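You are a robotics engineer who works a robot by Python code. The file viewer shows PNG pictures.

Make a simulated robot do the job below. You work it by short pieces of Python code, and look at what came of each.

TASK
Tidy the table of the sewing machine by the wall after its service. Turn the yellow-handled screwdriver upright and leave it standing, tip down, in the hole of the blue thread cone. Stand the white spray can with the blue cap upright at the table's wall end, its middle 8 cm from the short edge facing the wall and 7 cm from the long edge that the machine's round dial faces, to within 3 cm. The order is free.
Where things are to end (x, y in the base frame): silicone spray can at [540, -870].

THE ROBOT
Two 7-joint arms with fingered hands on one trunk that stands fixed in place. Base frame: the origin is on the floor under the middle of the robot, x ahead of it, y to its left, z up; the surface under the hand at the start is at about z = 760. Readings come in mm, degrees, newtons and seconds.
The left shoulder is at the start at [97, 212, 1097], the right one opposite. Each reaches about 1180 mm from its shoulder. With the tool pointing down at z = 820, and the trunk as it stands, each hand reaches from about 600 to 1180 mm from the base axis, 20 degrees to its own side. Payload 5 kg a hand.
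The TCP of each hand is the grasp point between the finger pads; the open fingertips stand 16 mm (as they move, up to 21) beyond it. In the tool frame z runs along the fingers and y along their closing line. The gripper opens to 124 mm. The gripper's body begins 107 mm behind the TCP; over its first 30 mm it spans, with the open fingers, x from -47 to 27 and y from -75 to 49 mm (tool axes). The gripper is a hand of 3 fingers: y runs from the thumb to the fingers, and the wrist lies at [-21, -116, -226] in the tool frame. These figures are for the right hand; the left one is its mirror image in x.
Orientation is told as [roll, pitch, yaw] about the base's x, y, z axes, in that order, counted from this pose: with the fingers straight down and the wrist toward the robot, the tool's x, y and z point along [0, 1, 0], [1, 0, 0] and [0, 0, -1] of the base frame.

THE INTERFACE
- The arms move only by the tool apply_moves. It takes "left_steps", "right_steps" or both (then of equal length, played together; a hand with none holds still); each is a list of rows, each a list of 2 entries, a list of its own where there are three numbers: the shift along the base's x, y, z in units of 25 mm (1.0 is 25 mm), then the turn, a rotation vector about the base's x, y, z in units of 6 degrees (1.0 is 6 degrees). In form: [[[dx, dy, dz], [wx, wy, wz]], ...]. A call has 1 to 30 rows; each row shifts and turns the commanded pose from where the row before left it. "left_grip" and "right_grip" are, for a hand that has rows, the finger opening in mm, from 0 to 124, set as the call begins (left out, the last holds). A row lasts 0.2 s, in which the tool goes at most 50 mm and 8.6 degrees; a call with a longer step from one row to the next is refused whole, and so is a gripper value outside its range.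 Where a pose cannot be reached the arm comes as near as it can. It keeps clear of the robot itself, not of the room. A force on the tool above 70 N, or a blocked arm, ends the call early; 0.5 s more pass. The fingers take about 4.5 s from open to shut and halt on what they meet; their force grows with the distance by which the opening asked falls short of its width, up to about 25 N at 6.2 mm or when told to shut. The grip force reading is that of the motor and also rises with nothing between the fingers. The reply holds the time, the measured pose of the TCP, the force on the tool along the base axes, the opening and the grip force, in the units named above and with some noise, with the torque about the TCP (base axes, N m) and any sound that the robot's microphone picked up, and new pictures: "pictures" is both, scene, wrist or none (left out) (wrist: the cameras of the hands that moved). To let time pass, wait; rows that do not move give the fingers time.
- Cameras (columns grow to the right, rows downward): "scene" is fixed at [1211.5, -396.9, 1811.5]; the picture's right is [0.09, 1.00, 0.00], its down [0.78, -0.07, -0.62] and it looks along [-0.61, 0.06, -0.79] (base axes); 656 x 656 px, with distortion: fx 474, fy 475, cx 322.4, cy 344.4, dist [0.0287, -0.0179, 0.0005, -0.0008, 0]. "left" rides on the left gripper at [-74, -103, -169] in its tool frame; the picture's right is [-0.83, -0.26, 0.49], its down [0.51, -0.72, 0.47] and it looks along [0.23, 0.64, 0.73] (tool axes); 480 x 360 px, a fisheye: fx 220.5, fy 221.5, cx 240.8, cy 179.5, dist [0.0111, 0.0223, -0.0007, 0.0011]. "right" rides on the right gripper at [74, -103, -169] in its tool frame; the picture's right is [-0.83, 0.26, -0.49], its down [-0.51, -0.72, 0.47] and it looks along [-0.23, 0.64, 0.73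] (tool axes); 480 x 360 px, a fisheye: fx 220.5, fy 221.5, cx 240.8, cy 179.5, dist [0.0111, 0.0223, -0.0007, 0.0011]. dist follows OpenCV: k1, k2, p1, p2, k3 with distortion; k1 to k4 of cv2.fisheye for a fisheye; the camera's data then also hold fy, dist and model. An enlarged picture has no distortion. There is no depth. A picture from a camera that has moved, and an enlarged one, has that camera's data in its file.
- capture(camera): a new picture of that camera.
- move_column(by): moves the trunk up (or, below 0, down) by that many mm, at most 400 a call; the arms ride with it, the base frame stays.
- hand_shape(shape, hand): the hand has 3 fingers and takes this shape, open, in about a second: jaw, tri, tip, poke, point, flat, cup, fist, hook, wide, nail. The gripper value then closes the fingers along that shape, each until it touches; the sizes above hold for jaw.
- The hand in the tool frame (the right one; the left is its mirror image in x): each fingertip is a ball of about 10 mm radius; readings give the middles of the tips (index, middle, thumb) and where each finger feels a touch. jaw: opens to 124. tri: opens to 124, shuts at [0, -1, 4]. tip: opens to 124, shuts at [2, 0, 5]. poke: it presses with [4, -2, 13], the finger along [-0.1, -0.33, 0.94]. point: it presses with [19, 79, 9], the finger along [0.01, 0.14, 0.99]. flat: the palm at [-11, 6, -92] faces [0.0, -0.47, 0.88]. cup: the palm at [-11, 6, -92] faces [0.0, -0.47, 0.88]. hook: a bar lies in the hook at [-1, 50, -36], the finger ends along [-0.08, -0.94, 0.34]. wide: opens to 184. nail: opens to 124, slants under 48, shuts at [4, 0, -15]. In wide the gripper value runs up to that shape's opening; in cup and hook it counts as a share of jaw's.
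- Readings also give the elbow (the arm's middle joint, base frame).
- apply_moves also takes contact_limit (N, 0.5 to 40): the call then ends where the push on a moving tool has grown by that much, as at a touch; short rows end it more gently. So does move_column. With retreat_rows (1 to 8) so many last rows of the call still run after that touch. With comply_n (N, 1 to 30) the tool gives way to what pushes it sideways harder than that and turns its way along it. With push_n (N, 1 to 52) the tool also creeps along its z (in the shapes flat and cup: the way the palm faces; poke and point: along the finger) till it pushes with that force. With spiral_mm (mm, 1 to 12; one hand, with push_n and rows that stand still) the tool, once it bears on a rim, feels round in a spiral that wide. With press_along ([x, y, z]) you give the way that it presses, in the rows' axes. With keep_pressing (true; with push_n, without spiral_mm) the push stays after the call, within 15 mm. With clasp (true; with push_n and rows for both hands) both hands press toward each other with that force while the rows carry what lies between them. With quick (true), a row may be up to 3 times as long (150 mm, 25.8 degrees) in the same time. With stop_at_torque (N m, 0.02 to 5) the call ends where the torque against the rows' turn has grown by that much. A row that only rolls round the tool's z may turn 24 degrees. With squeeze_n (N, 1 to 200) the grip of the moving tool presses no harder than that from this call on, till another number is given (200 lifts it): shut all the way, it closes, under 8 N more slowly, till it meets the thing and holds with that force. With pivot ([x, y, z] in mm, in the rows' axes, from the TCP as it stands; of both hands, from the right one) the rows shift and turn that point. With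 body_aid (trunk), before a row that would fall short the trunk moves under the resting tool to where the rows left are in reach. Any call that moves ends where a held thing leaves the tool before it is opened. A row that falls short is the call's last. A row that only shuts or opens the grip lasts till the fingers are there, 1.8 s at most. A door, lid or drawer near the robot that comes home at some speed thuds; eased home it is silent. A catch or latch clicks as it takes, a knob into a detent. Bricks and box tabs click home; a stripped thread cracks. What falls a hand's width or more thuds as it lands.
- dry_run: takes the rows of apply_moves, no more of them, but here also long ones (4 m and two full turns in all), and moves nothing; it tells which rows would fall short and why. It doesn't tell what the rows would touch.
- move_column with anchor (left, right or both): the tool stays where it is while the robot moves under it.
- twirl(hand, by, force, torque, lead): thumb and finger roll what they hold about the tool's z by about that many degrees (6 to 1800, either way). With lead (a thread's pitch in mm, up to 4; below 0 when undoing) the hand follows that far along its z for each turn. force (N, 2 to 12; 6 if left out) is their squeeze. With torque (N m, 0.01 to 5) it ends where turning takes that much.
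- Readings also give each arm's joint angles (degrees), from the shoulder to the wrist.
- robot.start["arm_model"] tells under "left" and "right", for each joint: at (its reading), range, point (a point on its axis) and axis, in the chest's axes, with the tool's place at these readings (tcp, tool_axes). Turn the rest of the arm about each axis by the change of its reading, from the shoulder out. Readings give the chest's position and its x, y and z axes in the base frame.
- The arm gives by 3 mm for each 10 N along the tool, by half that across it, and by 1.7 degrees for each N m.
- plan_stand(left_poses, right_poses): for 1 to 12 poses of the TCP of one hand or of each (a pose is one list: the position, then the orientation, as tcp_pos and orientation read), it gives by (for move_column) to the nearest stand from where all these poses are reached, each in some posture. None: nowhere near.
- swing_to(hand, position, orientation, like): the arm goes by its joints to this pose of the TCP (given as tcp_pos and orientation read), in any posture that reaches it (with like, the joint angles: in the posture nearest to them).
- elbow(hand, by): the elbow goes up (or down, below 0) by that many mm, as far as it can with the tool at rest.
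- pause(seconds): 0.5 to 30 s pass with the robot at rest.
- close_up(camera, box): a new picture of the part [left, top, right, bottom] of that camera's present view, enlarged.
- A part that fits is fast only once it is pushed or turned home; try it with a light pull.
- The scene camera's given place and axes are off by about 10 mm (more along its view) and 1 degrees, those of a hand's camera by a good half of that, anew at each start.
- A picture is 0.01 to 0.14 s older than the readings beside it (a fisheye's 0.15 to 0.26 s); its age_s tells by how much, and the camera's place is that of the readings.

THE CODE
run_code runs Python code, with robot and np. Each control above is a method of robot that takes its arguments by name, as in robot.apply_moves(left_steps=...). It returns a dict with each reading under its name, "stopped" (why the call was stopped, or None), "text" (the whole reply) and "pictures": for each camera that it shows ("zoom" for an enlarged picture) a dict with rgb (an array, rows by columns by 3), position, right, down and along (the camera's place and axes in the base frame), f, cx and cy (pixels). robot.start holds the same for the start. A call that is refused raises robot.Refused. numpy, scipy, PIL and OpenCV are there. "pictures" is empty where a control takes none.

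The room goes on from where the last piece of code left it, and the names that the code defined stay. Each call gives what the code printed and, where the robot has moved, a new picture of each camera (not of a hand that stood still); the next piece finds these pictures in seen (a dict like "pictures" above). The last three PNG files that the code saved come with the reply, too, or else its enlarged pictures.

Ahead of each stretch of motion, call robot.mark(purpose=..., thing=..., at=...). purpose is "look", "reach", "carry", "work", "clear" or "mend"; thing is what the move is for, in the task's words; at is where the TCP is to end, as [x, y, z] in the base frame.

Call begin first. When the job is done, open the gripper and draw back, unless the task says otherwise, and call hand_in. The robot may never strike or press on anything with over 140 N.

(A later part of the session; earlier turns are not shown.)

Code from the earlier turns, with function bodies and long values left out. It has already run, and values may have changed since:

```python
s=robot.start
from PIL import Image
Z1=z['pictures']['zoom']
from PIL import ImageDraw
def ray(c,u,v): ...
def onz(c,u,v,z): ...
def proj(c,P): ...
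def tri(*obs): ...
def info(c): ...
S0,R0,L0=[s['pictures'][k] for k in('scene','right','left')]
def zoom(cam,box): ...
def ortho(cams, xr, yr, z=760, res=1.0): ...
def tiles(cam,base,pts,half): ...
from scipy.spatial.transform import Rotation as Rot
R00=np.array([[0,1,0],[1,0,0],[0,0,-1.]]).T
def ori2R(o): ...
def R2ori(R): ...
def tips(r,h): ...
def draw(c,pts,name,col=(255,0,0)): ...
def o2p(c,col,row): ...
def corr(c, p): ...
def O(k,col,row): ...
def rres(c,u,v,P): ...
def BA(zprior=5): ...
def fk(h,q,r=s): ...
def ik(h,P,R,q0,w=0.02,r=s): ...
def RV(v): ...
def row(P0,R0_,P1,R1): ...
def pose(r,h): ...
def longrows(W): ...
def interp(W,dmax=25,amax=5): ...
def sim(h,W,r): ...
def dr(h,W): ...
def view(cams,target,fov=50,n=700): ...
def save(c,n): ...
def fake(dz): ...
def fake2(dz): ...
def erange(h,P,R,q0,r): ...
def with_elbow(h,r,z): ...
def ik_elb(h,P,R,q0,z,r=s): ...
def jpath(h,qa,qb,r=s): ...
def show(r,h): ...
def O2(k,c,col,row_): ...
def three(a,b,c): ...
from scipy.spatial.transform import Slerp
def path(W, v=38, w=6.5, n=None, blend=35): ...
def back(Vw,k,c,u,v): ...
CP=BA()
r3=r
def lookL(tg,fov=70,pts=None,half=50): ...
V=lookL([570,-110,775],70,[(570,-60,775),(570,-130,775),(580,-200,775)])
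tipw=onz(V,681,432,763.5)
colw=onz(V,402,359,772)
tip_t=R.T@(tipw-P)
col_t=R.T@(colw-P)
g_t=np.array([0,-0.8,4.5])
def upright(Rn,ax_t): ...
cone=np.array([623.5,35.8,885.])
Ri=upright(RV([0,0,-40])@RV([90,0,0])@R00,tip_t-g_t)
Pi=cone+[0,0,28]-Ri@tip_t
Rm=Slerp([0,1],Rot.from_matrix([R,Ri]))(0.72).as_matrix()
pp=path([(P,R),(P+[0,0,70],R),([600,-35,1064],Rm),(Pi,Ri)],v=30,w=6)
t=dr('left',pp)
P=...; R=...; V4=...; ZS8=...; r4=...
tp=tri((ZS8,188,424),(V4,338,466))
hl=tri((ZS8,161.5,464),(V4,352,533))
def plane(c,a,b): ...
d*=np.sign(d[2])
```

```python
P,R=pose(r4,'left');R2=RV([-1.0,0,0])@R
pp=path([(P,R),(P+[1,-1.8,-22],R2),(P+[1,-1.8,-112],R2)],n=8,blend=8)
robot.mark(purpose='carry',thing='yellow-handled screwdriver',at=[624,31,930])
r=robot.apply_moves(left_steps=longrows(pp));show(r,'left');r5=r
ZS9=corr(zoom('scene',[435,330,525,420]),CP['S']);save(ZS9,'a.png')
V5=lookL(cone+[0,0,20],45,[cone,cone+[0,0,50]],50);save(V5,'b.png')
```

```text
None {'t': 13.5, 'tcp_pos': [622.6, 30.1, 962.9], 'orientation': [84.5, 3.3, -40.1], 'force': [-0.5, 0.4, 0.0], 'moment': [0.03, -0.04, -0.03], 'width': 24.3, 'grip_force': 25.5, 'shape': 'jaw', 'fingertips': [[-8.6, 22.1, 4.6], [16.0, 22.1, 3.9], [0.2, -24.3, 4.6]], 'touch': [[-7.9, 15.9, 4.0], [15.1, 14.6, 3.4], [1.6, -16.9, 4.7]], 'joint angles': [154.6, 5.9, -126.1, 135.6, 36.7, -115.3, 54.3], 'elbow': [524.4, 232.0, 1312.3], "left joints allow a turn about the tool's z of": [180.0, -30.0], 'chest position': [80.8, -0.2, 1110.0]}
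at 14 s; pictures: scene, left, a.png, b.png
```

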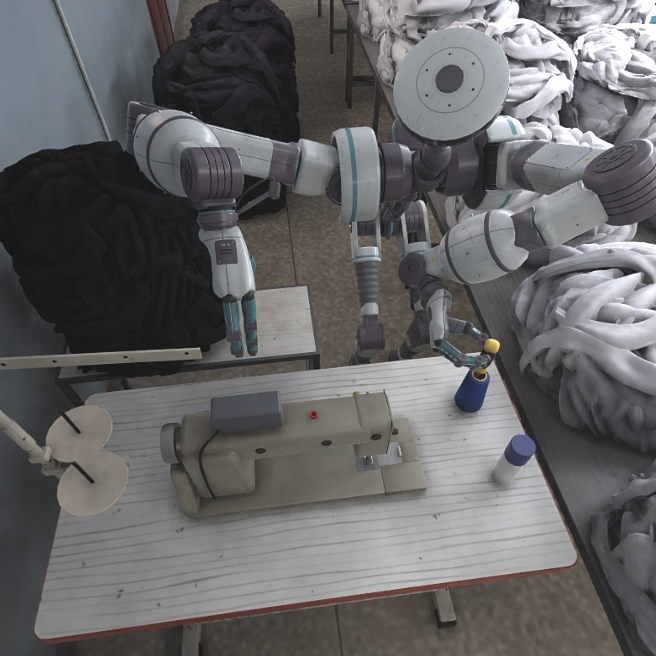

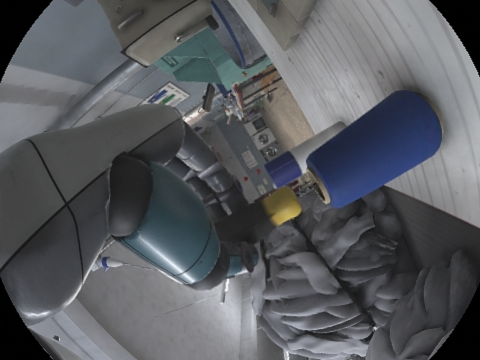

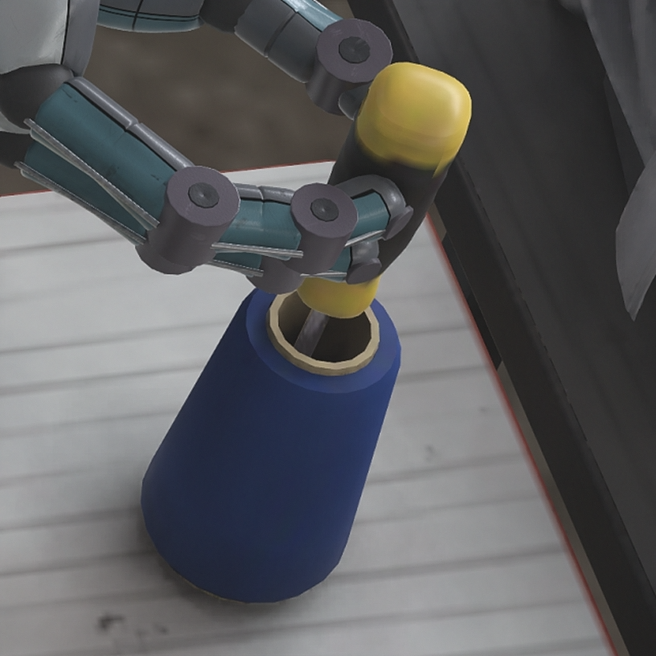

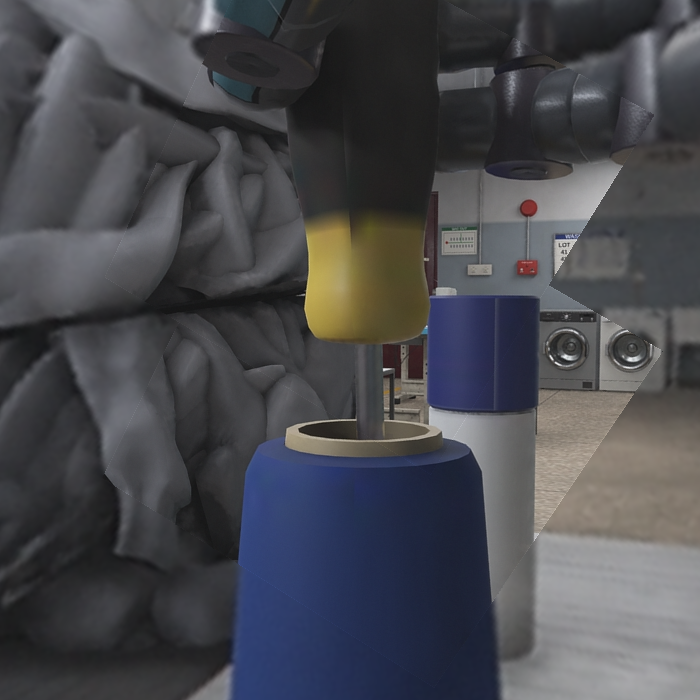

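```python
Z0=[0,0,0]
rows=[[[.6/25,1.2/25,-5/25],Z0]]+[[[0,0,-4/25],Z0]]*3+[[[0,0,-3/25],Z0]]*11
robot.mark(purpose='carry',thing='yellow-handled screwdriver',at=[623,31,918])
r=robot.apply_moves(left_steps=rows,contact_limit=3);show(r,'left');r6=r
ZS9=corr(zoom('scene',[435,330,525,420]),CP['S']);save(ZS9,'a.png')
V5=lookL(cone+[0,0,0],55,[cone-[0,0,70],cone,cone+[0,0,50]],50);save(V5,'b.png')
```

```text
stopped in row 8 (left hand): the force on the tool changed by as much as was asked; the commanded pose now lies on the row's line, as far along as the tool got {'t': 15.5, 'tcp_pos': [625.6, 31.1, 940.8], 'orientation': [84.5, 3.3, -40.1], 'force': [0.7, -0.1, 1.3], 'moment': [0.01, 0.0, 0.03], 'width': 24.2, 'grip_force': 25.5, 'shape': 'jaw', 'fingertips': [[-8.6, 22.1, 4.6], [16.6, 20.9, 4.7], [0.2, -24.3, 4.6]], 'touch': [[-8.0, 15.9, 3.3], [15.8, 13.7, 3.6], [1.7, -17.2, 5.3]], 'joint angles': [153.1, 4.2, -128.7, 134.7, 35.8, -115.3, 56.8], 'elbow': [532.2, 216.1, 1299.5], "left joints allow a turn about the tool's z of": [180.0, -30.0], 'chest position': [80.4, -0.6, 1110.9]}
at 16 s; pictures: scene, left, a.png, b.png
```

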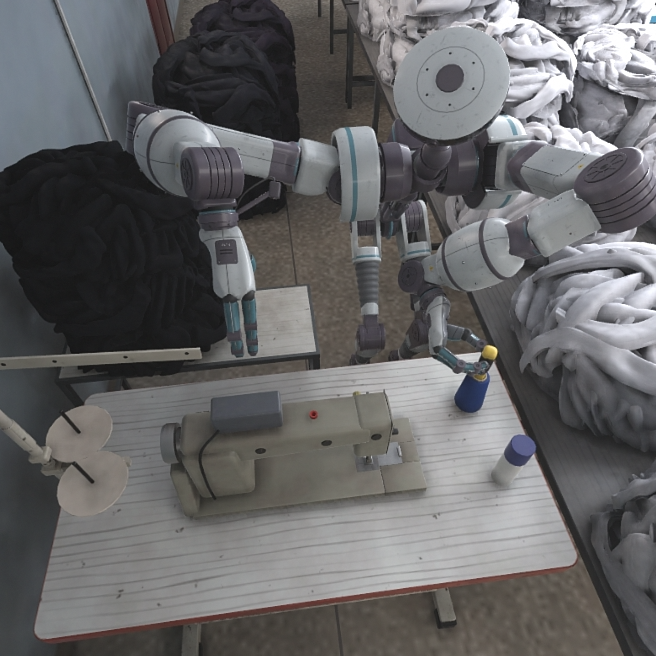

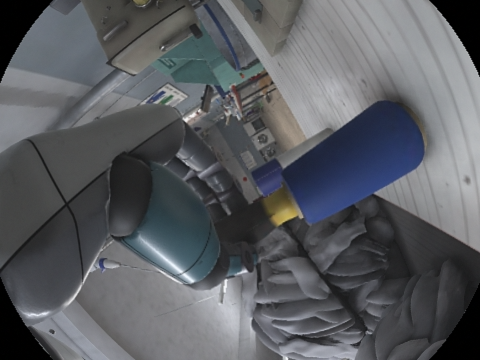

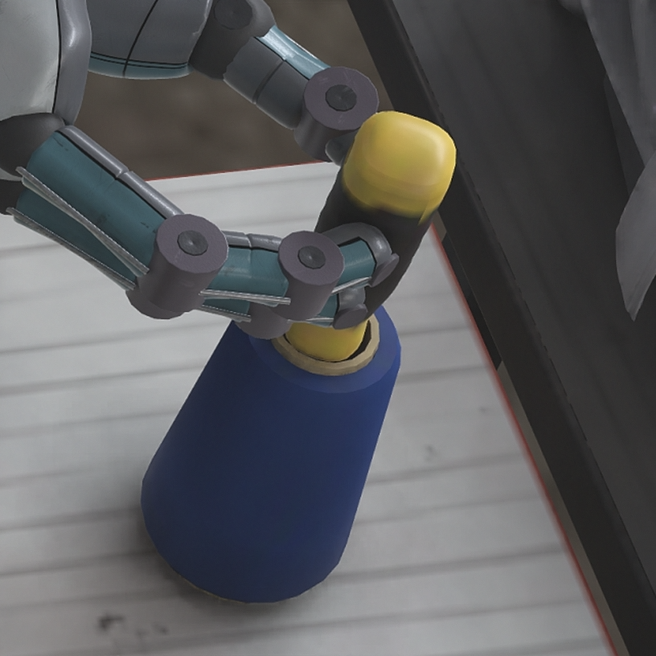

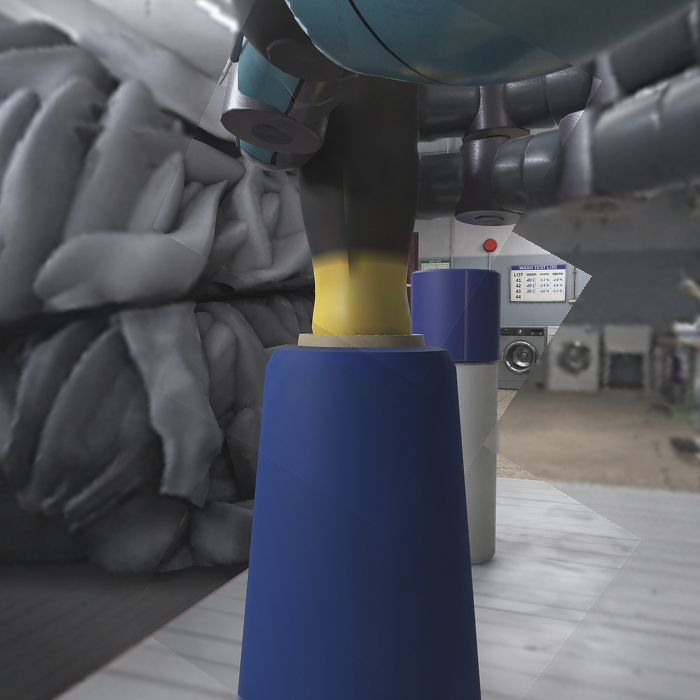

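```python
robot.mark(purpose='clear',thing='yellow-handled screwdriver',at=[625,31,941])
r=robot.apply_moves(left_steps=[[Z0,Z0]],left_grip=72);show(r,'left');r7=r
ZS9=corr(zoom('scene',[435,330,525,420]),CP['S']);save(ZS9,'a.png')
V5=lookL(cone+[0,0,0],55,[cone-[0,0,70],cone,cone+[0,0,50]],50);save(V5,'b.png')
Sc=corr(S0,CP['S']);Rc=corr(R0,CP['R'])
print('bench',[onz(Sc,*p,600).round() for p in ((320,353),(307,286),(58,378),(225,330))])
for px in ((100,142),(50,150),(0,180),(160,195)):
    o,dd=ray(Sc,*px);print(px,[(o+dd*(x-o[0])/dd[0]).round().tolist() for x in (-50,50,150,250)])
print('bar in right cam',proj(Rc,[[755,-537,1240],[755,-700,1240],[755,-900,1240],[800,-523,1296]]))
```

```text
None {'t': 17.3, 'tcp_pos': [625.5, 31.0, 940.8], 'orientation': [84.5, 3.4, -40.1], 'force': [0.2, 0.3, -0.2], 'mean force': [0.23, 0.01, 0.03], 'moment': [0.02, 0.01, 0.03], 'width': 69.6, 'grip_force': 0.0, 'shape': 'jaw', 'fingertips': [[-7.5, 46.1, 5.0], [16.6, 45.6, 5.1], [0.8, -46.5, 4.5]], 'joint angles': [153.1, 4.2, -128.6, 134.7, 35.8, -115.2, 56.8], 'elbow': [532.2, 216.1, 1299.5], "left joints allow a turn about the tool's z of": [180.0, -30.0], 'chest position': [80.5, -0.7, 1110.9]}
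bench [array([ 293., -312.,  600.]), array([ -17., -323.,  600.]), array([  281., -1133.,   600.]), array([ 153., -618.,  600.])]
(100, 142) [[-50.0, -846.0, 1168.0], [50.0, -811.0, 1220.0], [150.0, -775.0, 1271.0], [250.0, -740.0, 1323.0]]
(50, 150) [[-50.0, -979.0, 1156.0], [50.0, -933.0, 1209.0], [150.0, -888.0, 1261.0], [250.0, -842.0, 1313.0]]
(0, 180) [[-50.0, -1145.0, 1082.0], [50.0, -1086.0, 1141.0], [150.0, -1027.0, 1199.0], [250.0, -968.0, 1257.0]]
(160, 195) [[-50.0, -739.0, 997.0], [50.0, -712.0, 1062.0], [150.0, -685.0, 1127.0], [250.0, -658.0, 1192.0]]
bar in right cam [[344.87114818 130.50793919]
 [406.26041328 192.70102628]
 [442.38628411 236.40572631]
 [364.0000319   79.52611191]]
at 17 s; pictures: scene, left, a.png, b.png
```

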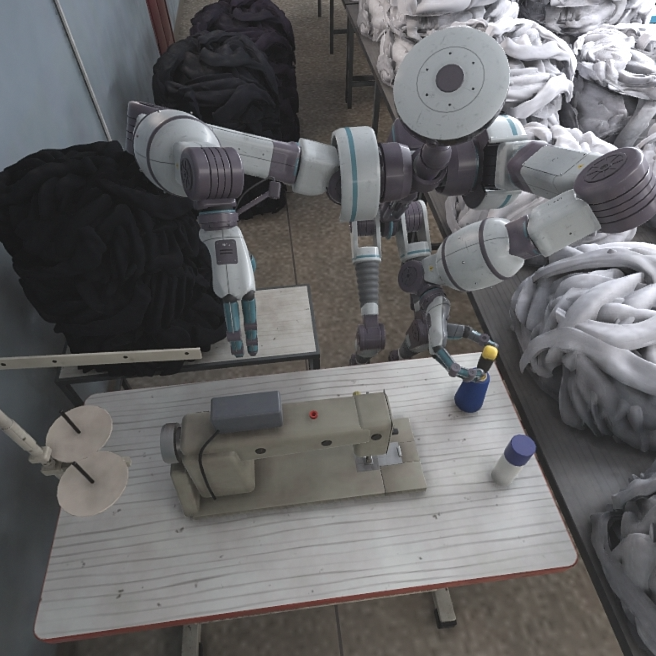

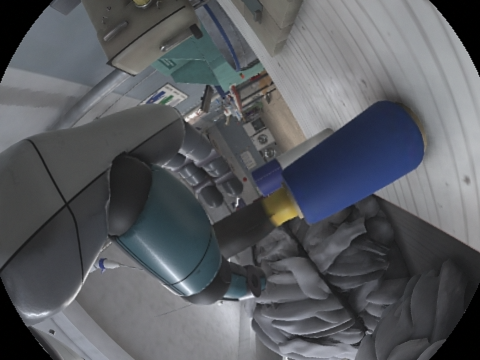

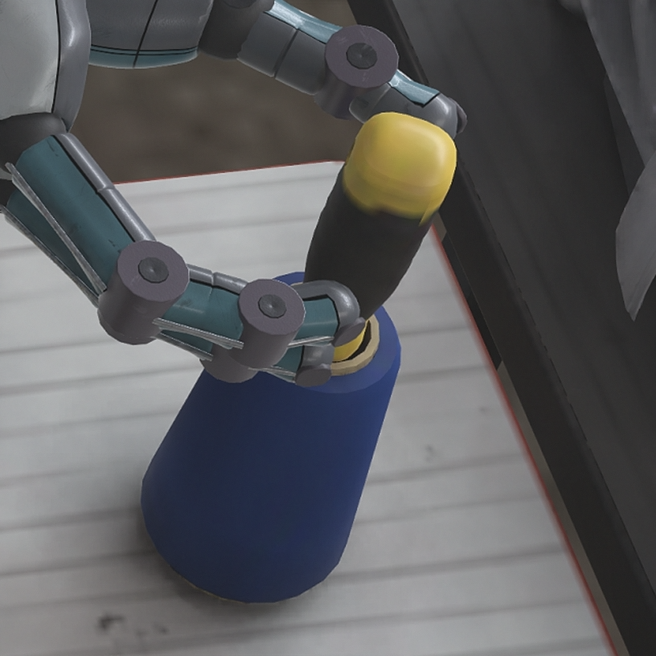

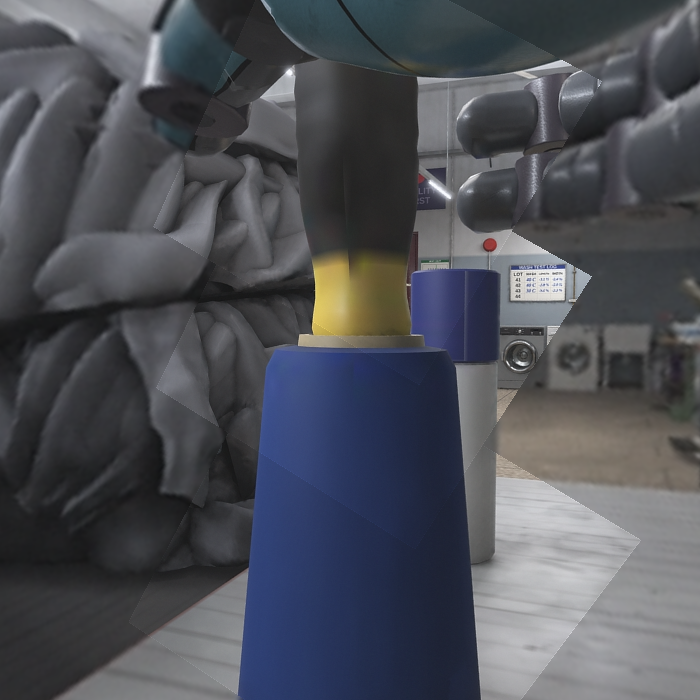

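```python
ZP=corr(zoom('scene',[0,120,280,400]),CP['S'])
im=np.clip(255*(ZP['rgb']/70.)**1.0,0,255).astype(np.uint8);im=Image.fromarray(im);d=ImageDraw.Draw(im)
for z,col in ((600,'red'),(900,'yellow'),(1100,'cyan')):
    pts=proj(ZP,[[300,-620,z],[300,-1050,z],[-20,-1050,z],[-20,-620,z],[300,-620,z]]);d.line([tuple(p) for p in pts],fill=col)
im.save('a.png')
Ra=RV([0,0,20])@R00;Rb=RV([0,0,-55])@R00;Rm=RV([0,0,-5])@R00
for nm,rr in (('unbow240',fake(240)),('bow240',fake2(240))):
    print(nm)
    q1,e=ik('right',np.array([625,-477,1400.]),R00,np.array(s['right_joint angles'])+[-15,0,0,0,0,0,0],r=rr);print(q1.round(),e)
    qR,e=ik_elb('right',np.array([825,52,1080]),Ra,np.array([115,22,-100,100,64,-70,60.]),1480,rr);print(qR.round(),e)
    jpath('right',q1,qR,rr)
    r2_=dict(rr);r2_['right_joint angles']=qR
    sim('right',[([825,52,1080],Ra),([825,52,865],Ra),([825,52,960],Ra),([570,-200,960],Rm),([540,-870,940],Rb),([540,-870,865],Rb)],r2_)
```

```text
unbow240
[ -2. 117.  21. 104. 104. -61.  25.] 0.0052394175353592965
[ 114.   18. -124.   86.   77.  -39.   60.] 4.866899225846482e-13
   [ 625. -477. 1400.] [-0. -0. -0.] elb [  91. -632. 1569.] wr [ 509. -498. 1625.]
   [ 613. -570. 1323.] [ 13.  -0. -12.] elb [  50. -674. 1472.] wr [ 484. -617. 1537.]
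   [ 632. -577. 1217.] [ 25.   3. -17.] elb [  59. -690. 1368.] wr [ 498. -658. 1418.]
   [ 681. -499. 1124.] [ 35.   8. -15.] elb [ 117. -679. 1281.] wr [ 555. -616. 1311.]
   [ 738. -361. 1068.] [40. 10. -8.] elb [ 208. -643. 1233.] wr [ 630. -507. 1246.]
   [ 776. -200. 1049.] [39. 10.  1.] elb [ 311. -585. 1234.] wr [ 692. -360. 1229.]
   [ 789.  -59. 1049.] [32.  8.  9.] elb [ 401. -510. 1284.] wr [ 723. -208. 1244.]
   [ 796.   30. 1055.] [18.  5. 16.] elb [ 461. -424. 1372.] wr [ 727.  -84. 1271.]
   [ 825.   52. 1080.] [-0. -0. 20.] elb [ 476. -331. 1480.] wr [ 724.   -8. 1305.]
   [825.  52. 865.] [  97.   14. -128.   77.   57.  -32.   72.] err 0.0 elb [ 503. -299. 1341.] wr [ 724.   -8. 1090.]
   [825.  52. 960.] [ 105.   16. -126.   82.   65.  -35.   68.] err 0.0 elb [ 495. -316. 1406.] wr [ 724.   -8. 1185.]
   [ 570. -200.  960.] [ 110.   53. -132.  131.   35.  -63.  103.] err 0.0 elb [ 335. -578. 1405.] wr [ 453. -211. 1185.]
   [ 540. -870.  940.] [ 120.   91. -137.   83.   56.  -47.   67.] err 0.0 elb [  56. -691. 1329.] wr [ 456. -787. 1165.]
   [ 540. -870.  865.] [ 111.   85. -143.   78.   55.  -36.   78.] err 0.0 elb [ 103. -686. 1338.] wr [ 456. -787. 1090.]
bow240
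[ 38. 106.  24. 111.  98. -74.  28.] 0.0019257299167389596
[ 146.   22. -122.   98.   69.  -45.   69.] 5.067243285409904e-13
   [ 625. -477. 1400.] [-0.  0.  0.] elb [ 126. -668. 1482.] wr [ 509. -498. 1625.]
   [ 644. -515. 1321.] [13.  0. -8.] elb [ 120. -688. 1393.] wr [ 521. -569. 1537.]
   [ 684. -487. 1238.] [ 24.   3. -10.] elb [ 153. -688. 1310.] wr [ 561. -577. 1442.]
   [ 736. -399. 1174.] [32.  5. -7.] elb [ 219. -668. 1251.] wr [ 622. -522. 1365.]
   [ 780. -272. 1136.] [35.  7. -1.] elb [ 305. -630. 1227.] wr [ 682. -417. 1321.]
   [ 802. -134. 1118.] [34.  7.  6.] elb [ 394. -577. 1243.] wr [ 722. -286. 1305.]
   [ 803.  -19. 1103.] [27.  5. 12.] elb [ 469. -513. 1298.] wr [ 734. -158. 1304.]
   [ 803.   48. 1086.] [15.  3. 17.] elb [ 517. -441. 1381.] wr [ 728.  -60. 1304.]
   [ 825.   52. 1080.] [ 0. -0. 20.] elb [ 529. -366. 1480.] wr [ 724.   -8. 1305.]
   [825.  52. 865.] [ 128.   19. -125.   90.   47.  -40.   81.] err 0.0 elb [ 561. -339. 1336.] wr [ 724.   -8. 1090.]
   [825.  52. 960.] [ 136.   21. -124.   95.   56.  -42.   77.] err 0.0 elb [ 552. -354. 1402.] wr [ 724.   -8. 1185.]
   [ 570. -200.  960.] [ 140.   57. -132.  140.   31.  -70.  105.] err 0.0 elb [ 375. -601. 1382.] wr [ 453. -211. 1185.]
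   [ 540. -870.  940.] [ 149.  102. -129.   91.   52.  -52.   62.] err 0.0 elb [  42. -686. 1287.] wr [ 456. -787. 1165.]
   [ 540. -870.  865.] [ 146.   97. -139.   86.   49.  -42.   72.] err 0.0 elb [  78. -690. 1300.] wr [ 456. -787. 1090.]
at 17 s; pictures: a.png
```

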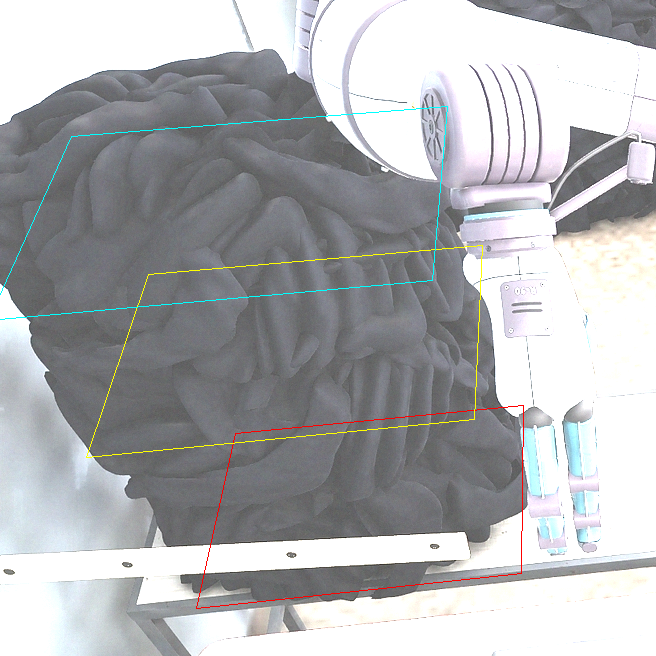

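```python
P,R=pose(r7,'left')
Rp=ori2R([45,0,-15])
W=[(P,R),(P+[-8,-10,110],R),([650,240,1100],Rp)]
pp=path(W,v=38,blend=25)
t=dr('left',pp);print(t,len(pp));sim('left',W,r7)
for p,_ in pp[:8]:print(p.round())
if t.startswith('every'):
    robot.mark(purpose='clear',thing='yellow-handled screwdriver',at=[650,240,1100])
    r=robot.apply_moves(left_steps=longrows(pp),left_grip=124);show(r,'left');r8=r
```

```text
every row is in reach 14
   [ 618.   21. 1051.] [ 163.    9. -119.  137.   44. -112.   48.] err 0.0 elb [ 486.  257. 1376.] wr [ 388.  -76. 1100.]
   [ 650.  240. 1100.] [ 167.   49. -110.  131.   64.  -97.   45.] err 0.0 elb [ 361.  549. 1314.] wr [ 501.  131. 1275.]
[626.  31. 941.]
[625.  30. 950.]
[623.  28. 973.]
[ 621.   25. 1008.]
[ 619.   28. 1038.]
[ 621.   45. 1055.]
[ 625.   72. 1062.]
[ 629.  101. 1069.]
None {'t': 20.5, 'tcp_pos': [646.8, 241.7, 1099.5], 'orientation': [44.9, 0.1, -14.8], 'force': [-0.2, -0.1, 0.0], 'moment': [-0.04, 0.01, 0.01], 'width': 117.6, 'grip_force': 0.1, 'shape': 'jaw', 'fingertips': [[-9.1, 71.0, 4.7], [14.9, 71.8, 4.3], [0.0, -71.9, 1.8]], 'joint angles': [159.5, 50.3, -101.6, 131.3, 62.0, -102.0, 42.6], 'elbow': [376.6, 556.8, 1277.0], "left joints allow a turn about the tool's z of": [150.0, -40.0], 'chest position': [80.5, -0.7, 1110.6]}
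at 21 s; pictures: scene, left
```

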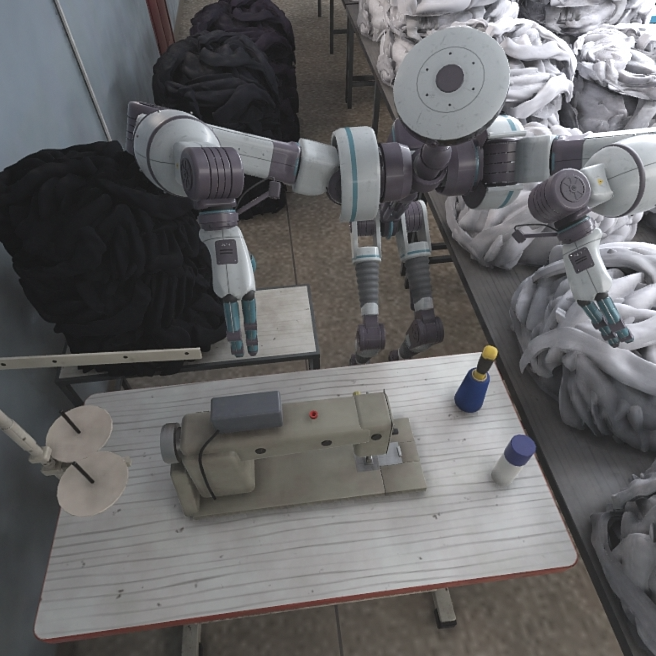

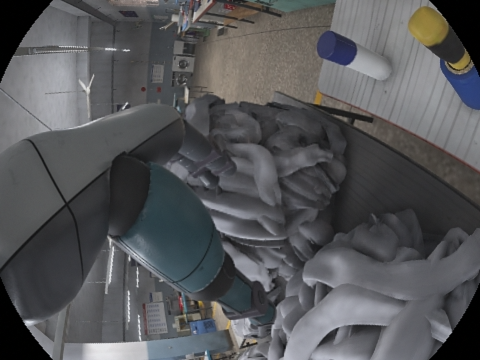

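```python
robot.mark(purpose='reach',thing='white spray can with the blue cap',at=[826,52,862])
r=robot.move_column(by=250);print(r['text']);r9=r
```

```text
t: 24.2
left_tcp_pos: [649.7, 239.9, 1345.4]
left_orientation: [45.1, 0.2, -14.8]
left_force: [0.1, -1.1, 1.0]
left_moment: [0.0, 0.02, 0.07]
left_width: 117.6
left_grip_force: 0.0
left_shape: jaw
left_fingertips: [[-9.1, 71.0, 4.7], [14.9, 71.8, 4.3], [0.0, -71.9, 1.8]]
left_joint angles: [104.8, 45.9, -69.2, 122.0, 43.9, -113.8, 24.8]
left_elbow: [382.2, 532.0, 1381.1]
right_tcp_pos: [627.6, -475.7, 1406.1]
right_orientation: [0.0, 0.0, 0.2]
right_force: [0.5, -1.5, 0.4]
right_moment: [0.02, 0.0, 0.01]
right_width: 123.8
right_grip_force: 0.0
right_shape: jaw
right_fingertips: [[9.5, 70.6, 3.4], [-15.8, 72.2, 4.8], [-0.5, -71.6, 1.7]]
right_joint angles: [5.2, 117.2, 21.4, 103.5, 104.4, -60.7, 25.0]
right_elbow: [88.3, -630.0, 1576.4]
trunk travel left (down, up): [-537.0, 26.0]
chest position: [8.3, -1.1, 1358.9]
chest axes: [[0.9745, 0.0001, -0.2246], [-0.0001, 1.0, 0.0001], [0.2246, -0.0001, 0.9745]]
at 24 s; pictures: scene, right, left
```

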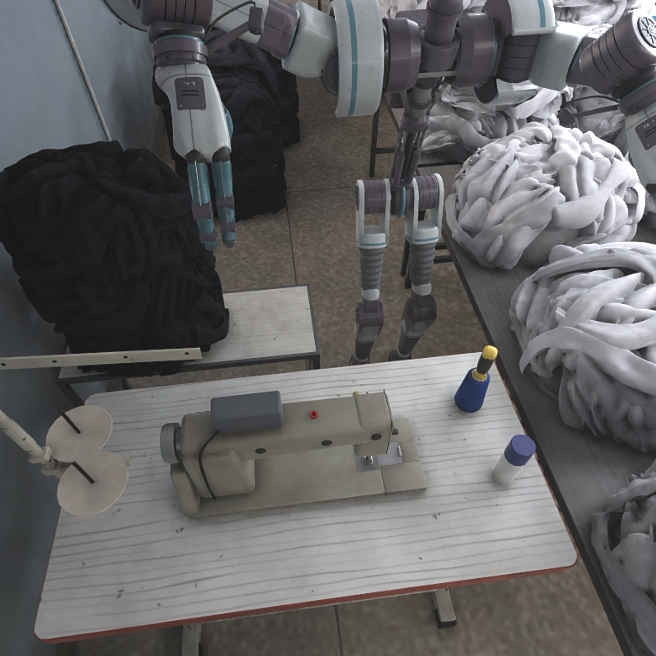

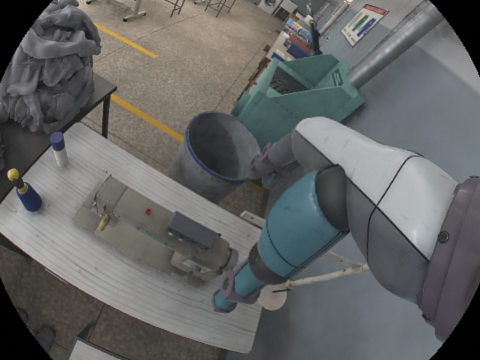

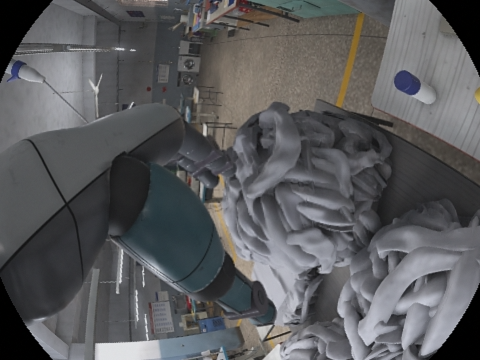

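```python
R9=corr(seen['right'],CP['R'])
ZR9=corr(zoom('right',[225,195,275,245]),CP['R']);save(ZR9,'a.png')
print('bar end',tri((Sc,201,353),(R9,242,214)))
def segd(p,a,b):
    a=np.array(a,float);b=np.array(b,float);t=np.clip((p-a)@(b-a)/((b-a)@(b-a)),0,1);return np.linalg.norm(p-a-t*(b-a))
def boxd(p,lo,hi): return np.linalg.norm(np.maximum(0,np.maximum(np.array(lo)-p,p-np.array(hi))))
OBS={'bar':lambda p:segd(p,[752,-545,1240],[752,-1000,1240])-10,
'pole':lambda p:segd(p,[752,-902,760],[752,-902,1260])-14,
'mach':lambda p:min(boxd(p,[685,-720,760],[840,-220,1008]),boxd(p,[710,-580,760],[790,-425,1050]),segd(p,[640,-268,915],[700,-268,915])-18),
'disc':lambda p:min(boxd(p,[638,-905,955],[765,-778,965]),segd(p,[702,-842,960],[702,-842,1045])-4),
'cone':lambda p:min(segd(p,[624,35,760],[624,35,975])-19,segd(p,[624,35,760],[624,35,860])-36),
'pile':lambda p:boxd(p,[30,-1100,600],[220,-740,1130])-110,
'lefthand':lambda p:min(segd(p,[650,240,1345],[500,131,1520])-90,999)}
def body(p,R,pts,can=False):
    S=[(p+R@np.array(t),rad,'hand') for t,rad in (((9,72,3),14),((-16,72,3),14),((0,-72,2),14),((-4,65,-45),32),((0,-60,-45),24),((-8,25,-100),42),((0,-35,-115),42),((-15,-50,-160),42),((74,-103,-169),28))]
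    S+=[(pts[5],72,'wrist'),(pts[3],85,'elbow')]+[(pts[3]*(1-t)+pts[5]*t,68,'fore') for t in (.25,.45,.65,.8)]
    if can:S+=[(p+R@np.array([0,0,z]),30,'can') for z in (30,80)]
    return S
def clear(qs,r,can=False):
    best={}
    for i,q in enumerate(qs):
        for c,rad,nm in body(*fk('right',q,r),can):
            for k,f in OBS.items():
                d=f(c)-rad
                if d<best.get(k,(1e9,))[0]:best[k]=(round(float(d)),nm,i)
    return best
q1=np.array(r9['right_joint angles'])
for yaw,z,ze in ((20,1080,1480),(20,1120,1400),(20,1120,1300),(0,1150,1400),(20,1180,1500)):
    Ra=RV([0,0,yaw])@R00
    qR,e=ik_elb('right',np.array([826,52,z]),Ra,np.array([115,22,-100,100,64,-70,60.]),ze,r9)
    qs=[q1*(1-t)+qR*t for t in np.linspace(0,1,31)]
    print(yaw,z,ze,qR.round(),'min z',round(min(fk('right',q,r9)[0][2] for q in qs)),clear(qs,r9))
for yaw,c in ((30,0),(30,20)):
    Ra=RV([0,0,yaw])@RV([c,0,0])@R00
    print(dr('right',[pose(r9,'right'),([826,52,1020],Ra),([826,52,862],Ra)]))
```

```text
bar end (array([ 748. , -538.7, 1231.8]), [1.8, 1.8])
20 1080 1480 [ 121.   18. -124.   85.   77.  -39.   59.] min z 1045 {'bar': (14, 'hand', 9), 'pole': (229, 'hand', 8), 'mach': (-11, 'hand', 14), 'disc': (250, 'hand', 9), 'cone': (102, 'hand', 26), 'pile': (-51, 'elbow', 14), 'lefthand': (71, 'hand', 30)}
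20 1120 1400 [ 110.   24. -101.   85.   69.  -56.   51.] min z 1068 {'bar': (8, 'hand', 13), 'pole': (226, 'hand', 9), 'mach': (0, 'hand', 16), 'disc': (246, 'hand', 10), 'cone': (153, 'hand', 28), 'pile': (-54, 'elbow', 15), 'lefthand': (54, 'hand', 30)}
20 1120 1300 [ 95.  24. -80.  85.  58. -69.  44.] min z 1055 {'bar': (12, 'hand', 14), 'pole': (220, 'hand', 10), 'mach': (-8, 'hand', 17), 'disc': (230, 'hand', 12), 'cone': (159, 'hand', 29), 'pile': (-66, 'elbow', 16), 'lefthand': (54, 'hand', 30)}
0 1150 1400 [109.  21. -96.  86.  61. -72.  71.] min z 1071 {'bar': (17, 'hand', 13), 'pole': (222, 'hand', 9), 'mach': (-12, 'hand', 16), 'disc': (235, 'hand', 11), 'cone': (165, 'hand', 27), 'pile': (-56, 'elbow', 15), 'lefthand': (20, 'hand', 30)}
20 1180 1500 [ 123.   21. -114.   85.   82.  -49.   51.] min z 1114 {'bar': (-12, 'hand', 13), 'pole': (237, 'hand', 9), 'mach': (39, 'hand', 15), 'disc': (270, 'hand', 9), 'cone': (182, 'hand', 26), 'pile': (-44, 'elbow', 15), 'lefthand': (41, 'hand', 30)}
right hand would fall short: row 1, 2 (row 1: joint 1, 2 at its end (1 is at the shoulder); short by 108.0 mm and 4.0 degrees; another posture of the arm reaches the last pose; with body_aid the robot looks for a place from which the rows are in reach)
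right hand would fall short: row 1, 2 (row 1: joint 1, 2 at its end (1 is at the shoulder); short by 86.0 mm and 5.0 degrees; another posture of the arm reaches the last pose; with body_aid the robot looks for a place from which the rows are in reach)
at 24 s; pictures: scene, a.png
```

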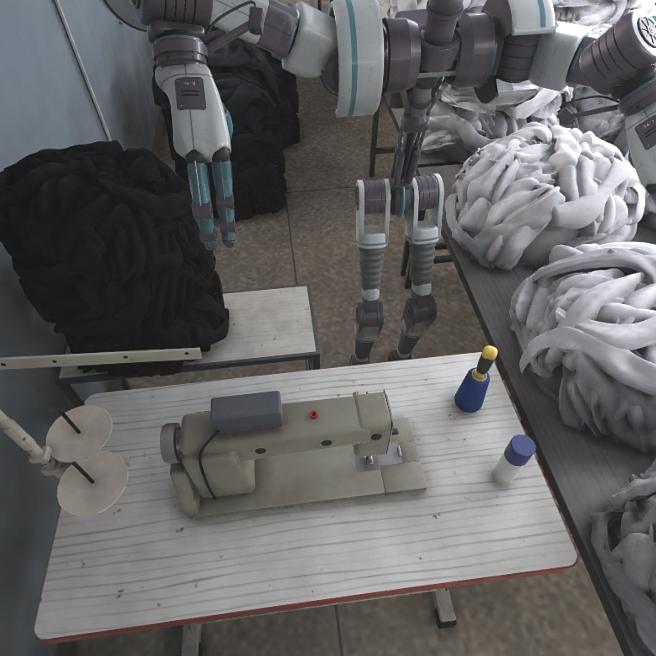

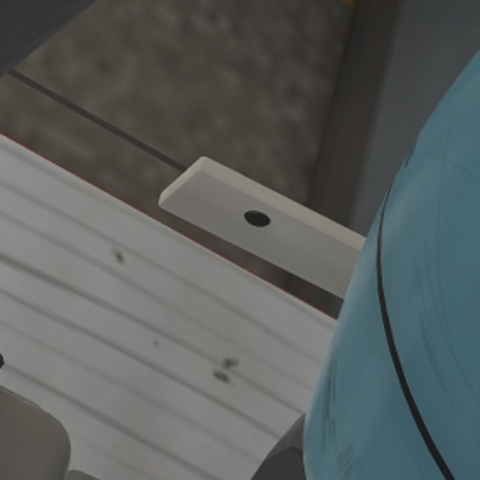

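```python
OBS['bar']=lambda p:segd(p,[748,-545,1232],[748,-1000,1232])-12
res=[]
for Pm in ([600,-330,1380],[620,-250,1350],[680,-250,1350],[680,-180,1330],[680,-180,1270],[720,-120,1280],[620,-200,1280]):
  for ze in (1450,1530,1600):
    Ra=RV([0,0,15])@R00
    qR,e=ik_elb('right',np.array(Pm),Ra,np.array([135,42,-90,110,74,-70,60.]),ze,r9)
    if e>1: continue
    qs=[q1*(1-t)+qR*t for t in np.linspace(0,1,31)]
    ps=np.array([fk('right',q,r9)[0] for q in qs]);c=clear(qs,r9)
    print(Pm,ze,qR.round(),'len',round(np.linalg.norm(np.diff(ps,axis=0),axis=1).sum()),round(np.linalg.norm(ps[-1]-ps[0])),'minz',ps[:,2].min().round(),'miny',ps[:,1].min().round(),{k:c[k][0] for k in('bar','mach','pile','lefthand')})
```

```text
[600, -330, 1380] 1450 [135.  72. -95. 115.  92. -77.  30.] len 416 152 minz 1318.0 miny -568.0 {'bar': 111, 'mach': 254, 'pile': 44, 'lefthand': 300}
[600, -330, 1380] 1530 [ 166.   67. -132.  115.   99.  -65.   29.] len 467 152 minz 1300.0 miny -572.0 {'bar': 95, 'mach': 233, 'pile': 44, 'lefthand': 300}
[620, -250, 1350] 1450 [127.  65. -89. 117.  86. -76.  40.] len 475 234 minz 1293.0 miny -557.0 {'bar': 91, 'mach': 223, 'pile': 31, 'lefthand': 218}
[620, -250, 1350] 1530 [ 151.   62. -118.  117.   92.  -64.   40.] len 498 234 minz 1286.0 miny -560.0 {'bar': 83, 'mach': 215, 'pile': 37, 'lefthand': 218}
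[620, -250, 1350] 1600 [ 166.   56. -138.  117.   99.  -54.   39.] len 548 234 minz 1277.0 miny -557.0 {'bar': 76, 'mach': 206, 'pile': 35, 'lefthand': 217}
[680, -250, 1350] 1450 [123.  60. -88. 109.  85. -75.  36.] len 523 240 minz 1278.0 miny -572.0 {'bar': 57, 'mach': 205, 'pile': 20, 'lefthand': 224}
[680, -250, 1350] 1530 [ 144.   58. -115.  109.   92.  -63.   36.] len 539 240 minz 1270.0 miny -572.0 {'bar': 53, 'mach': 196, 'pile': 28, 'lefthand': 224}
[680, -250, 1350] 1600 [ 159.   52. -134.  109.  100.  -52.   35.] len 583 240 minz 1261.0 miny -566.0 {'bar': 51, 'mach': 187, 'pile': 27, 'lefthand': 224}
[680, -180, 1330] 1450 [121.  54. -87. 111.  81. -75.  44.] len 579 312 minz 1261.0 miny -564.0 {'bar': 53, 'mach': 184, 'pile': 8, 'lefthand': 156}
[680, -180, 1330] 1530 [ 139.   53. -110.  111.   87.  -64.   46.] len 583 312 minz 1260.0 miny -564.0 {'bar': 51, 'mach': 184, 'pile': 18, 'lefthand': 156}
[680, -180, 1330] 1600 [ 152.   48. -128.  111.   94.  -53.   45.] len 610 312 minz 1256.0 miny -560.0 {'bar': 49, 'mach': 180, 'pile': 19, 'lefthand': 156}
[680, -180, 1270] 1450 [122.  55. -96. 114.  78. -68.  47.] len 588 332 minz 1227.0 miny -564.0 {'bar': 46, 'mach': 152, 'pile': 9, 'lefthand': 167}
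[680, -180, 1270] 1530 [ 139.   52. -118.  114.   83.  -57.   50.] len 592 332 minz 1227.0 miny -563.0 {'bar': 45, 'mach': 152, 'pile': 16, 'lefthand': 167}
[680, -180, 1270] 1600 [ 152.   46. -134.  114.   89.  -46.   50.] len 631 332 minz 1224.0 miny -559.0 {'bar': 42, 'mach': 151, 'pile': 15, 'lefthand': 167}
[720, -120, 1280] 1450 [119.  47. -92. 107.  76. -71.  49.] len 673 390 minz 1218.0 miny -571.0 {'bar': 23, 'mach': 139, 'pile': -9, 'lefthand': 122}
[720, -120, 1280] 1530 [ 134.   44. -111.  107.   83.  -59.   51.] len 669 390 minz 1220.0 miny -567.0 {'bar': 24, 'mach': 142, 'pile': 1, 'lefthand': 122}
[720, -120, 1280] 1600 [ 146.   40. -127.  107.   89.  -49.   52.] len 691 390 minz 1219.0 miny -563.0 {'bar': 24, 'mach': 143, 'pile': 2, 'lefthand': 122}
[620, -200, 1280] 1450 [125.  61. -96. 122.  79. -70.  49.] len 527 305 minz 1248.0 miny -552.0 {'bar': 78, 'mach': 176, 'pile': 22, 'lefthand': 177}
[620, -200, 1280] 1530 [ 146.   58. -120.  122.   84.  -59.   51.] len 538 305 minz 1247.0 miny -554.0 {'bar': 72, 'mach': 175, 'pile': 28, 'lefthand': 177}
[620, -200, 1280] 1600 [ 159.   52. -138.  122.   88.  -49.   52.] len 585 305 minz 1245.0 miny -551.0 {'bar': 66, 'mach': 174, 'pile': 26, 'lefthand': 176}
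at 24 s; pictures: none, as the robot has not moved
```

```python
def simq(pp,q,r):
    qs=[];em=0
    for P,R in pp:
        q,e=ik('right',P,R,q,r=r);qs.append(q);em=max(em,e)
    return qs,round(em,1)
Ra=RV([0,0,15])@R00
for ze in (1530,1600):
    qM,e=ik_elb('right',np.array([620,-220,1290]),Ra,np.array([135,42,-90,110,74,-70,60.]),ze,r9);print(ze,qM.round())
    qs,e=simq(path([([620,-220,1290],Ra),([826,52,1060],Ra),([826,52,860],Ra)]),qM,r9);print(e,qs[-1].round(),fk('right',qs[-1],r9)[2][3].round(),clear(qs,r9))
    for yb in (-45,-70):
        Rb=RV([0,0,yb])@R00
        W=[([826,52,860],Ra),([826,52,960],Ra),([700,-85,1020],Ra),([550,-200,1020],R00),([540,-870,950],Rb),([540,-870,860],Rb)]
        q2,e=simq(path(W),qs[-1],r9);print('   ',yb,e,q2[-1].round(),fk('right',q2[-1],r9)[2][3].round(),clear(q2,r9,True),len(q2))
        qq,e=ik_elb('right',np.array([540,-870,860]),Rb,np.array([120,50,-140,80,50,-30,90.]),1400,r9);print('      alt',e,qq.round(),fk('right',qq,r9)[2][3].round(),clear([qq],r9,True))
```

```text
1530 [ 148.   60. -122.  121.   86.  -59.   48.]
0.0 [ 102.   14. -124.   75.   54.  -37.   76.] [ 499. -298. 1326.] {'bar': (266, 'elbow', 19), 'pole': (520, 'elbow', 7), 'mach': (136, 'fore', 19), 'disc': (531, 'elbow', 19), 'cone': (59, 'wrist', 19), 'pile': (225, 'elbow', 0), 'lefthand': (81, 'hand', 12)}
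    -45 0.0 [ 118.   84. -144.   76.   59.  -27.   67.] [ 103. -687. 1344.] {'bar': (180, 'hand', 23), 'pole': (121, 'hand', 32), 'mach': (30, 'hand', 13), 'disc': (19, 'hand', 29), 'cone': (59, 'wrist', 0), 'pile': (-74, 'fore', 36), 'lefthand': (144, 'wrist', 4)} 37
      alt 10.524204692357594 [ 121.   84. -147.   76.   60.  -27.   67.] [ 106. -686. 1348.] {'bar': (253, 'wrist', 0), 'pole': (123, 'hand', 0), 'mach': (140, 'hand', 0), 'disc': (43, 'hand', 0), 'cone': (741, 'hand', 0), 'pile': (-71, 'fore', 0), 'lefthand': (748, 'elbow', 0)}
    -70 0.0 [ 115.   80. -142.   77.   54.  -44.   95.] [ 135. -680. 1349.] {'bar': (174, 'hand', 32), 'pole': (142, 'hand', 31), 'mach': (30, 'hand', 13), 'disc': (35, 'hand', 28), 'cone': (59, 'wrist', 0), 'pile': (-54, 'fore', 36), 'lefthand': (144, 'wrist', 4)} 37
      alt 8.862594313412215 [ 119.   79. -147.   77.   55.  -43.   96.] [ 141. -679. 1356.] {'bar': (220, 'wrist', 0), 'pole': (150, 'hand', 0), 'mach': (88, 'hand', 0), 'disc': (55, 'hand', 0), 'cone': (733, 'wrist', 0), 'pile': (-48, 'fore', 0), 'lefthand': (726, 'elbow', 0)}
1600 [ 162.   53. -140.  121.   91.  -49.   48.]
0.0 [ 107.    9. -135.   75.   57.  -31.   84.] [ 504. -266. 1365.] {'bar': (296, 'elbow', 19), 'pole': (584, 'elbow', 8), 'mach': (147, 'fore', 19), 'disc': (578, 'elbow', 19), 'cone': (59, 'wrist', 19), 'pile': (301, 'elbow', 0), 'lefthand': (81, 'hand', 12)}
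    -45 0.0 [ 121.   84. -147.   76.   59.  -27.   67.] [ 105. -686. 1347.] {'bar': (180, 'hand', 23), 'pole': (121, 'hand', 32), 'mach': (30, 'hand', 13), 'disc': (19, 'hand', 29), 'cone': (59, 'wrist', 0), 'pile': (-72, 'fore', 36), 'lefthand': (144, 'wrist', 4)} 37
      alt 10.524204692357594 [ 121.   84. -147.   76.   60.  -27.   67.] [ 106. -686. 1348.] {'bar': (253, 'wrist', 0), 'pole': (123, 'hand', 0), 'mach': (140, 'hand', 0), 'disc': (43, 'hand', 0), 'cone': (741, 'hand', 0), 'pile': (-71, 'fore', 0), 'lefthand': (748, 'elbow', 0)}
    -70 0.0 [ 119.   79. -147.   77.   55.  -43.   96.] [ 141. -679. 1356.] {'bar': (174, 'hand', 32), 'pole': (142, 'hand', 31), 'mach': (30, 'hand', 13), 'disc': (35, 'hand', 28), 'cone': (59, 'wrist', 0), 'pile': (-49, 'fore', 36), 'lefthand': (144, 'wrist', 4)} 37
      alt 8.862594313412215 [ 119.   79. -147.   77.   55.  -43.   96.] [ 141. -679. 1356.] {'bar': (220, 'wrist', 0), 'pole': (150, 'hand', 0), 'mach': (88, 'hand', 0), 'disc': (55, 'hand', 0), 'cone': (733, 'wrist', 0), 'pile': (-48, 'fore', 0), 'lefthand': (726, 'elbow', 0)}
at 24 s; pictures: none, as the robot has not moved
```

```python
print(proj(R9,[[300,-700,1100],[150,-700,1150],[150,-850,1200],[300,-850,700]]))
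Za=corr(zoom('right',[150,280,400,360]),CP['R']);Zb=corr(zoom('right',[300,250,440,360]),CP['R'])
def gam(c,n,g=.5): Image.fromarray(np.clip(255*(c['rgb']/255.)**g,0,255).astype(np.uint8)).save(n)
gam(Za,'a.png');gam(Zb,'b.png')
ZP=corr(zoom('scene',[0,120,280,400]),CP['S'])
Image.fromarray(np.clip(255*((ZP['rgb']-15.)/30.),0,255).astype(np.uint8)).save('c.png')
```

```text
[[220.87301043 431.03721909]
 [211.46662354 503.29090254]
 [285.67915629 508.13650459]
 [210.81029699 387.1492678 ]]
at 24 s; pictures: a.png, b.png, c.png
```

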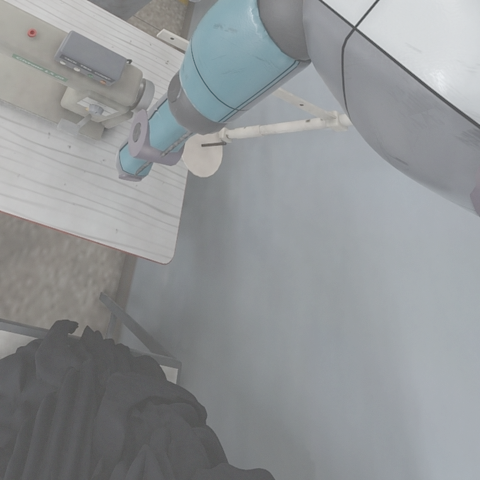

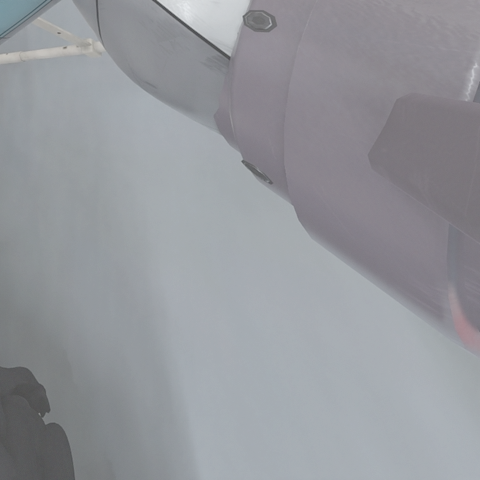

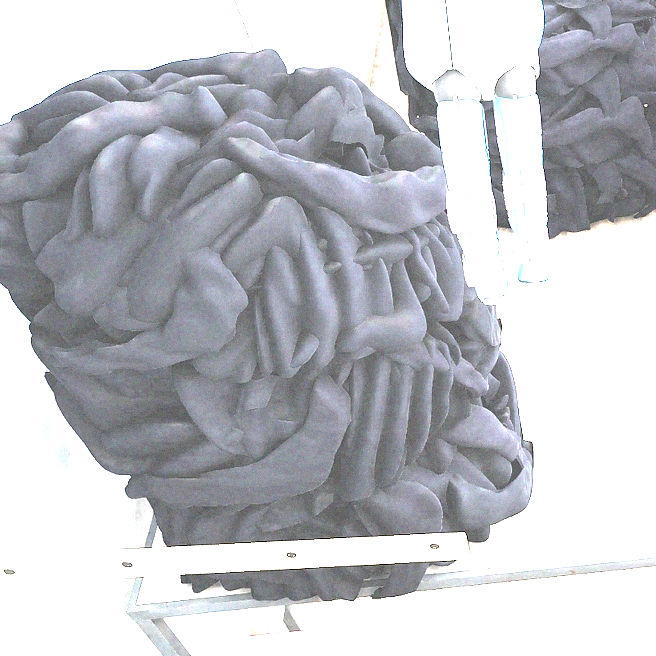

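```python
Zc=corr(zoom('right',[70,290,420,360]),CP['R'])
VP=view([Za,Zc],[200,-800,950],60)
im=Image.fromarray(np.clip(255*((VP['rgb']-12.)/30.),0,255).astype(np.uint8));d=ImageDraw.Draw(im)
pts=proj(VP,[[135,-680,1349],[480,-768,1085]]);d.line([tuple(p) for p in pts],fill='red')
cols=['yellow','cyan','lime','orange','magenta']
PX=[(240,292),(290,200),(230,142),(345,345),(335,378)]
for px,col in zip(PX,cols):
    o,dd=ray(ZP,*px);Q=[o+dd*(x-o[0])/dd[0] for x in (100,150,200,250,300,350)];q=proj(VP,Q);d.line([tuple(p) for p in q],fill=col)
    for u,v in q:d.ellipse([u-2,v-2,u+2,v+2],fill=col)
    print(col,np.round(Q).tolist())
im.save('a.png')
```

```text
yellow [[100.0, -895.0, 953.0], [150.0, -873.0, 991.0], [200.0, -851.0, 1030.0], [250.0, -828.0, 1069.0], [300.0, -806.0, 1108.0], [350.0, -784.0, 1146.0]]
cyan [[100.0, -796.0, 1073.0], [150.0, -778.0, 1106.0], [200.0, -760.0, 1139.0], [250.0, -742.0, 1173.0], [300.0, -725.0, 1206.0], [350.0, -707.0, 1240.0]]
lime [[100.0, -833.0, 1149.0], [150.0, -814.0, 1179.0], [200.0, -794.0, 1209.0], [250.0, -775.0, 1239.0], [300.0, -755.0, 1269.0], [350.0, -736.0, 1299.0]]
orange [[100.0, -800.0, 855.0], [150.0, -782.0, 898.0], [200.0, -764.0, 942.0], [250.0, -746.0, 985.0], [300.0, -728.0, 1028.0], [350.0, -710.0, 1071.0]]
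magenta [[100.0, -829.0, 801.0], [150.0, -810.0, 847.0], [200.0, -790.0, 892.0], [250.0, -771.0, 938.0], [300.0, -752.0, 983.0], [350.0, -732.0, 1029.0]]
at 24 s; pictures: a.png
```

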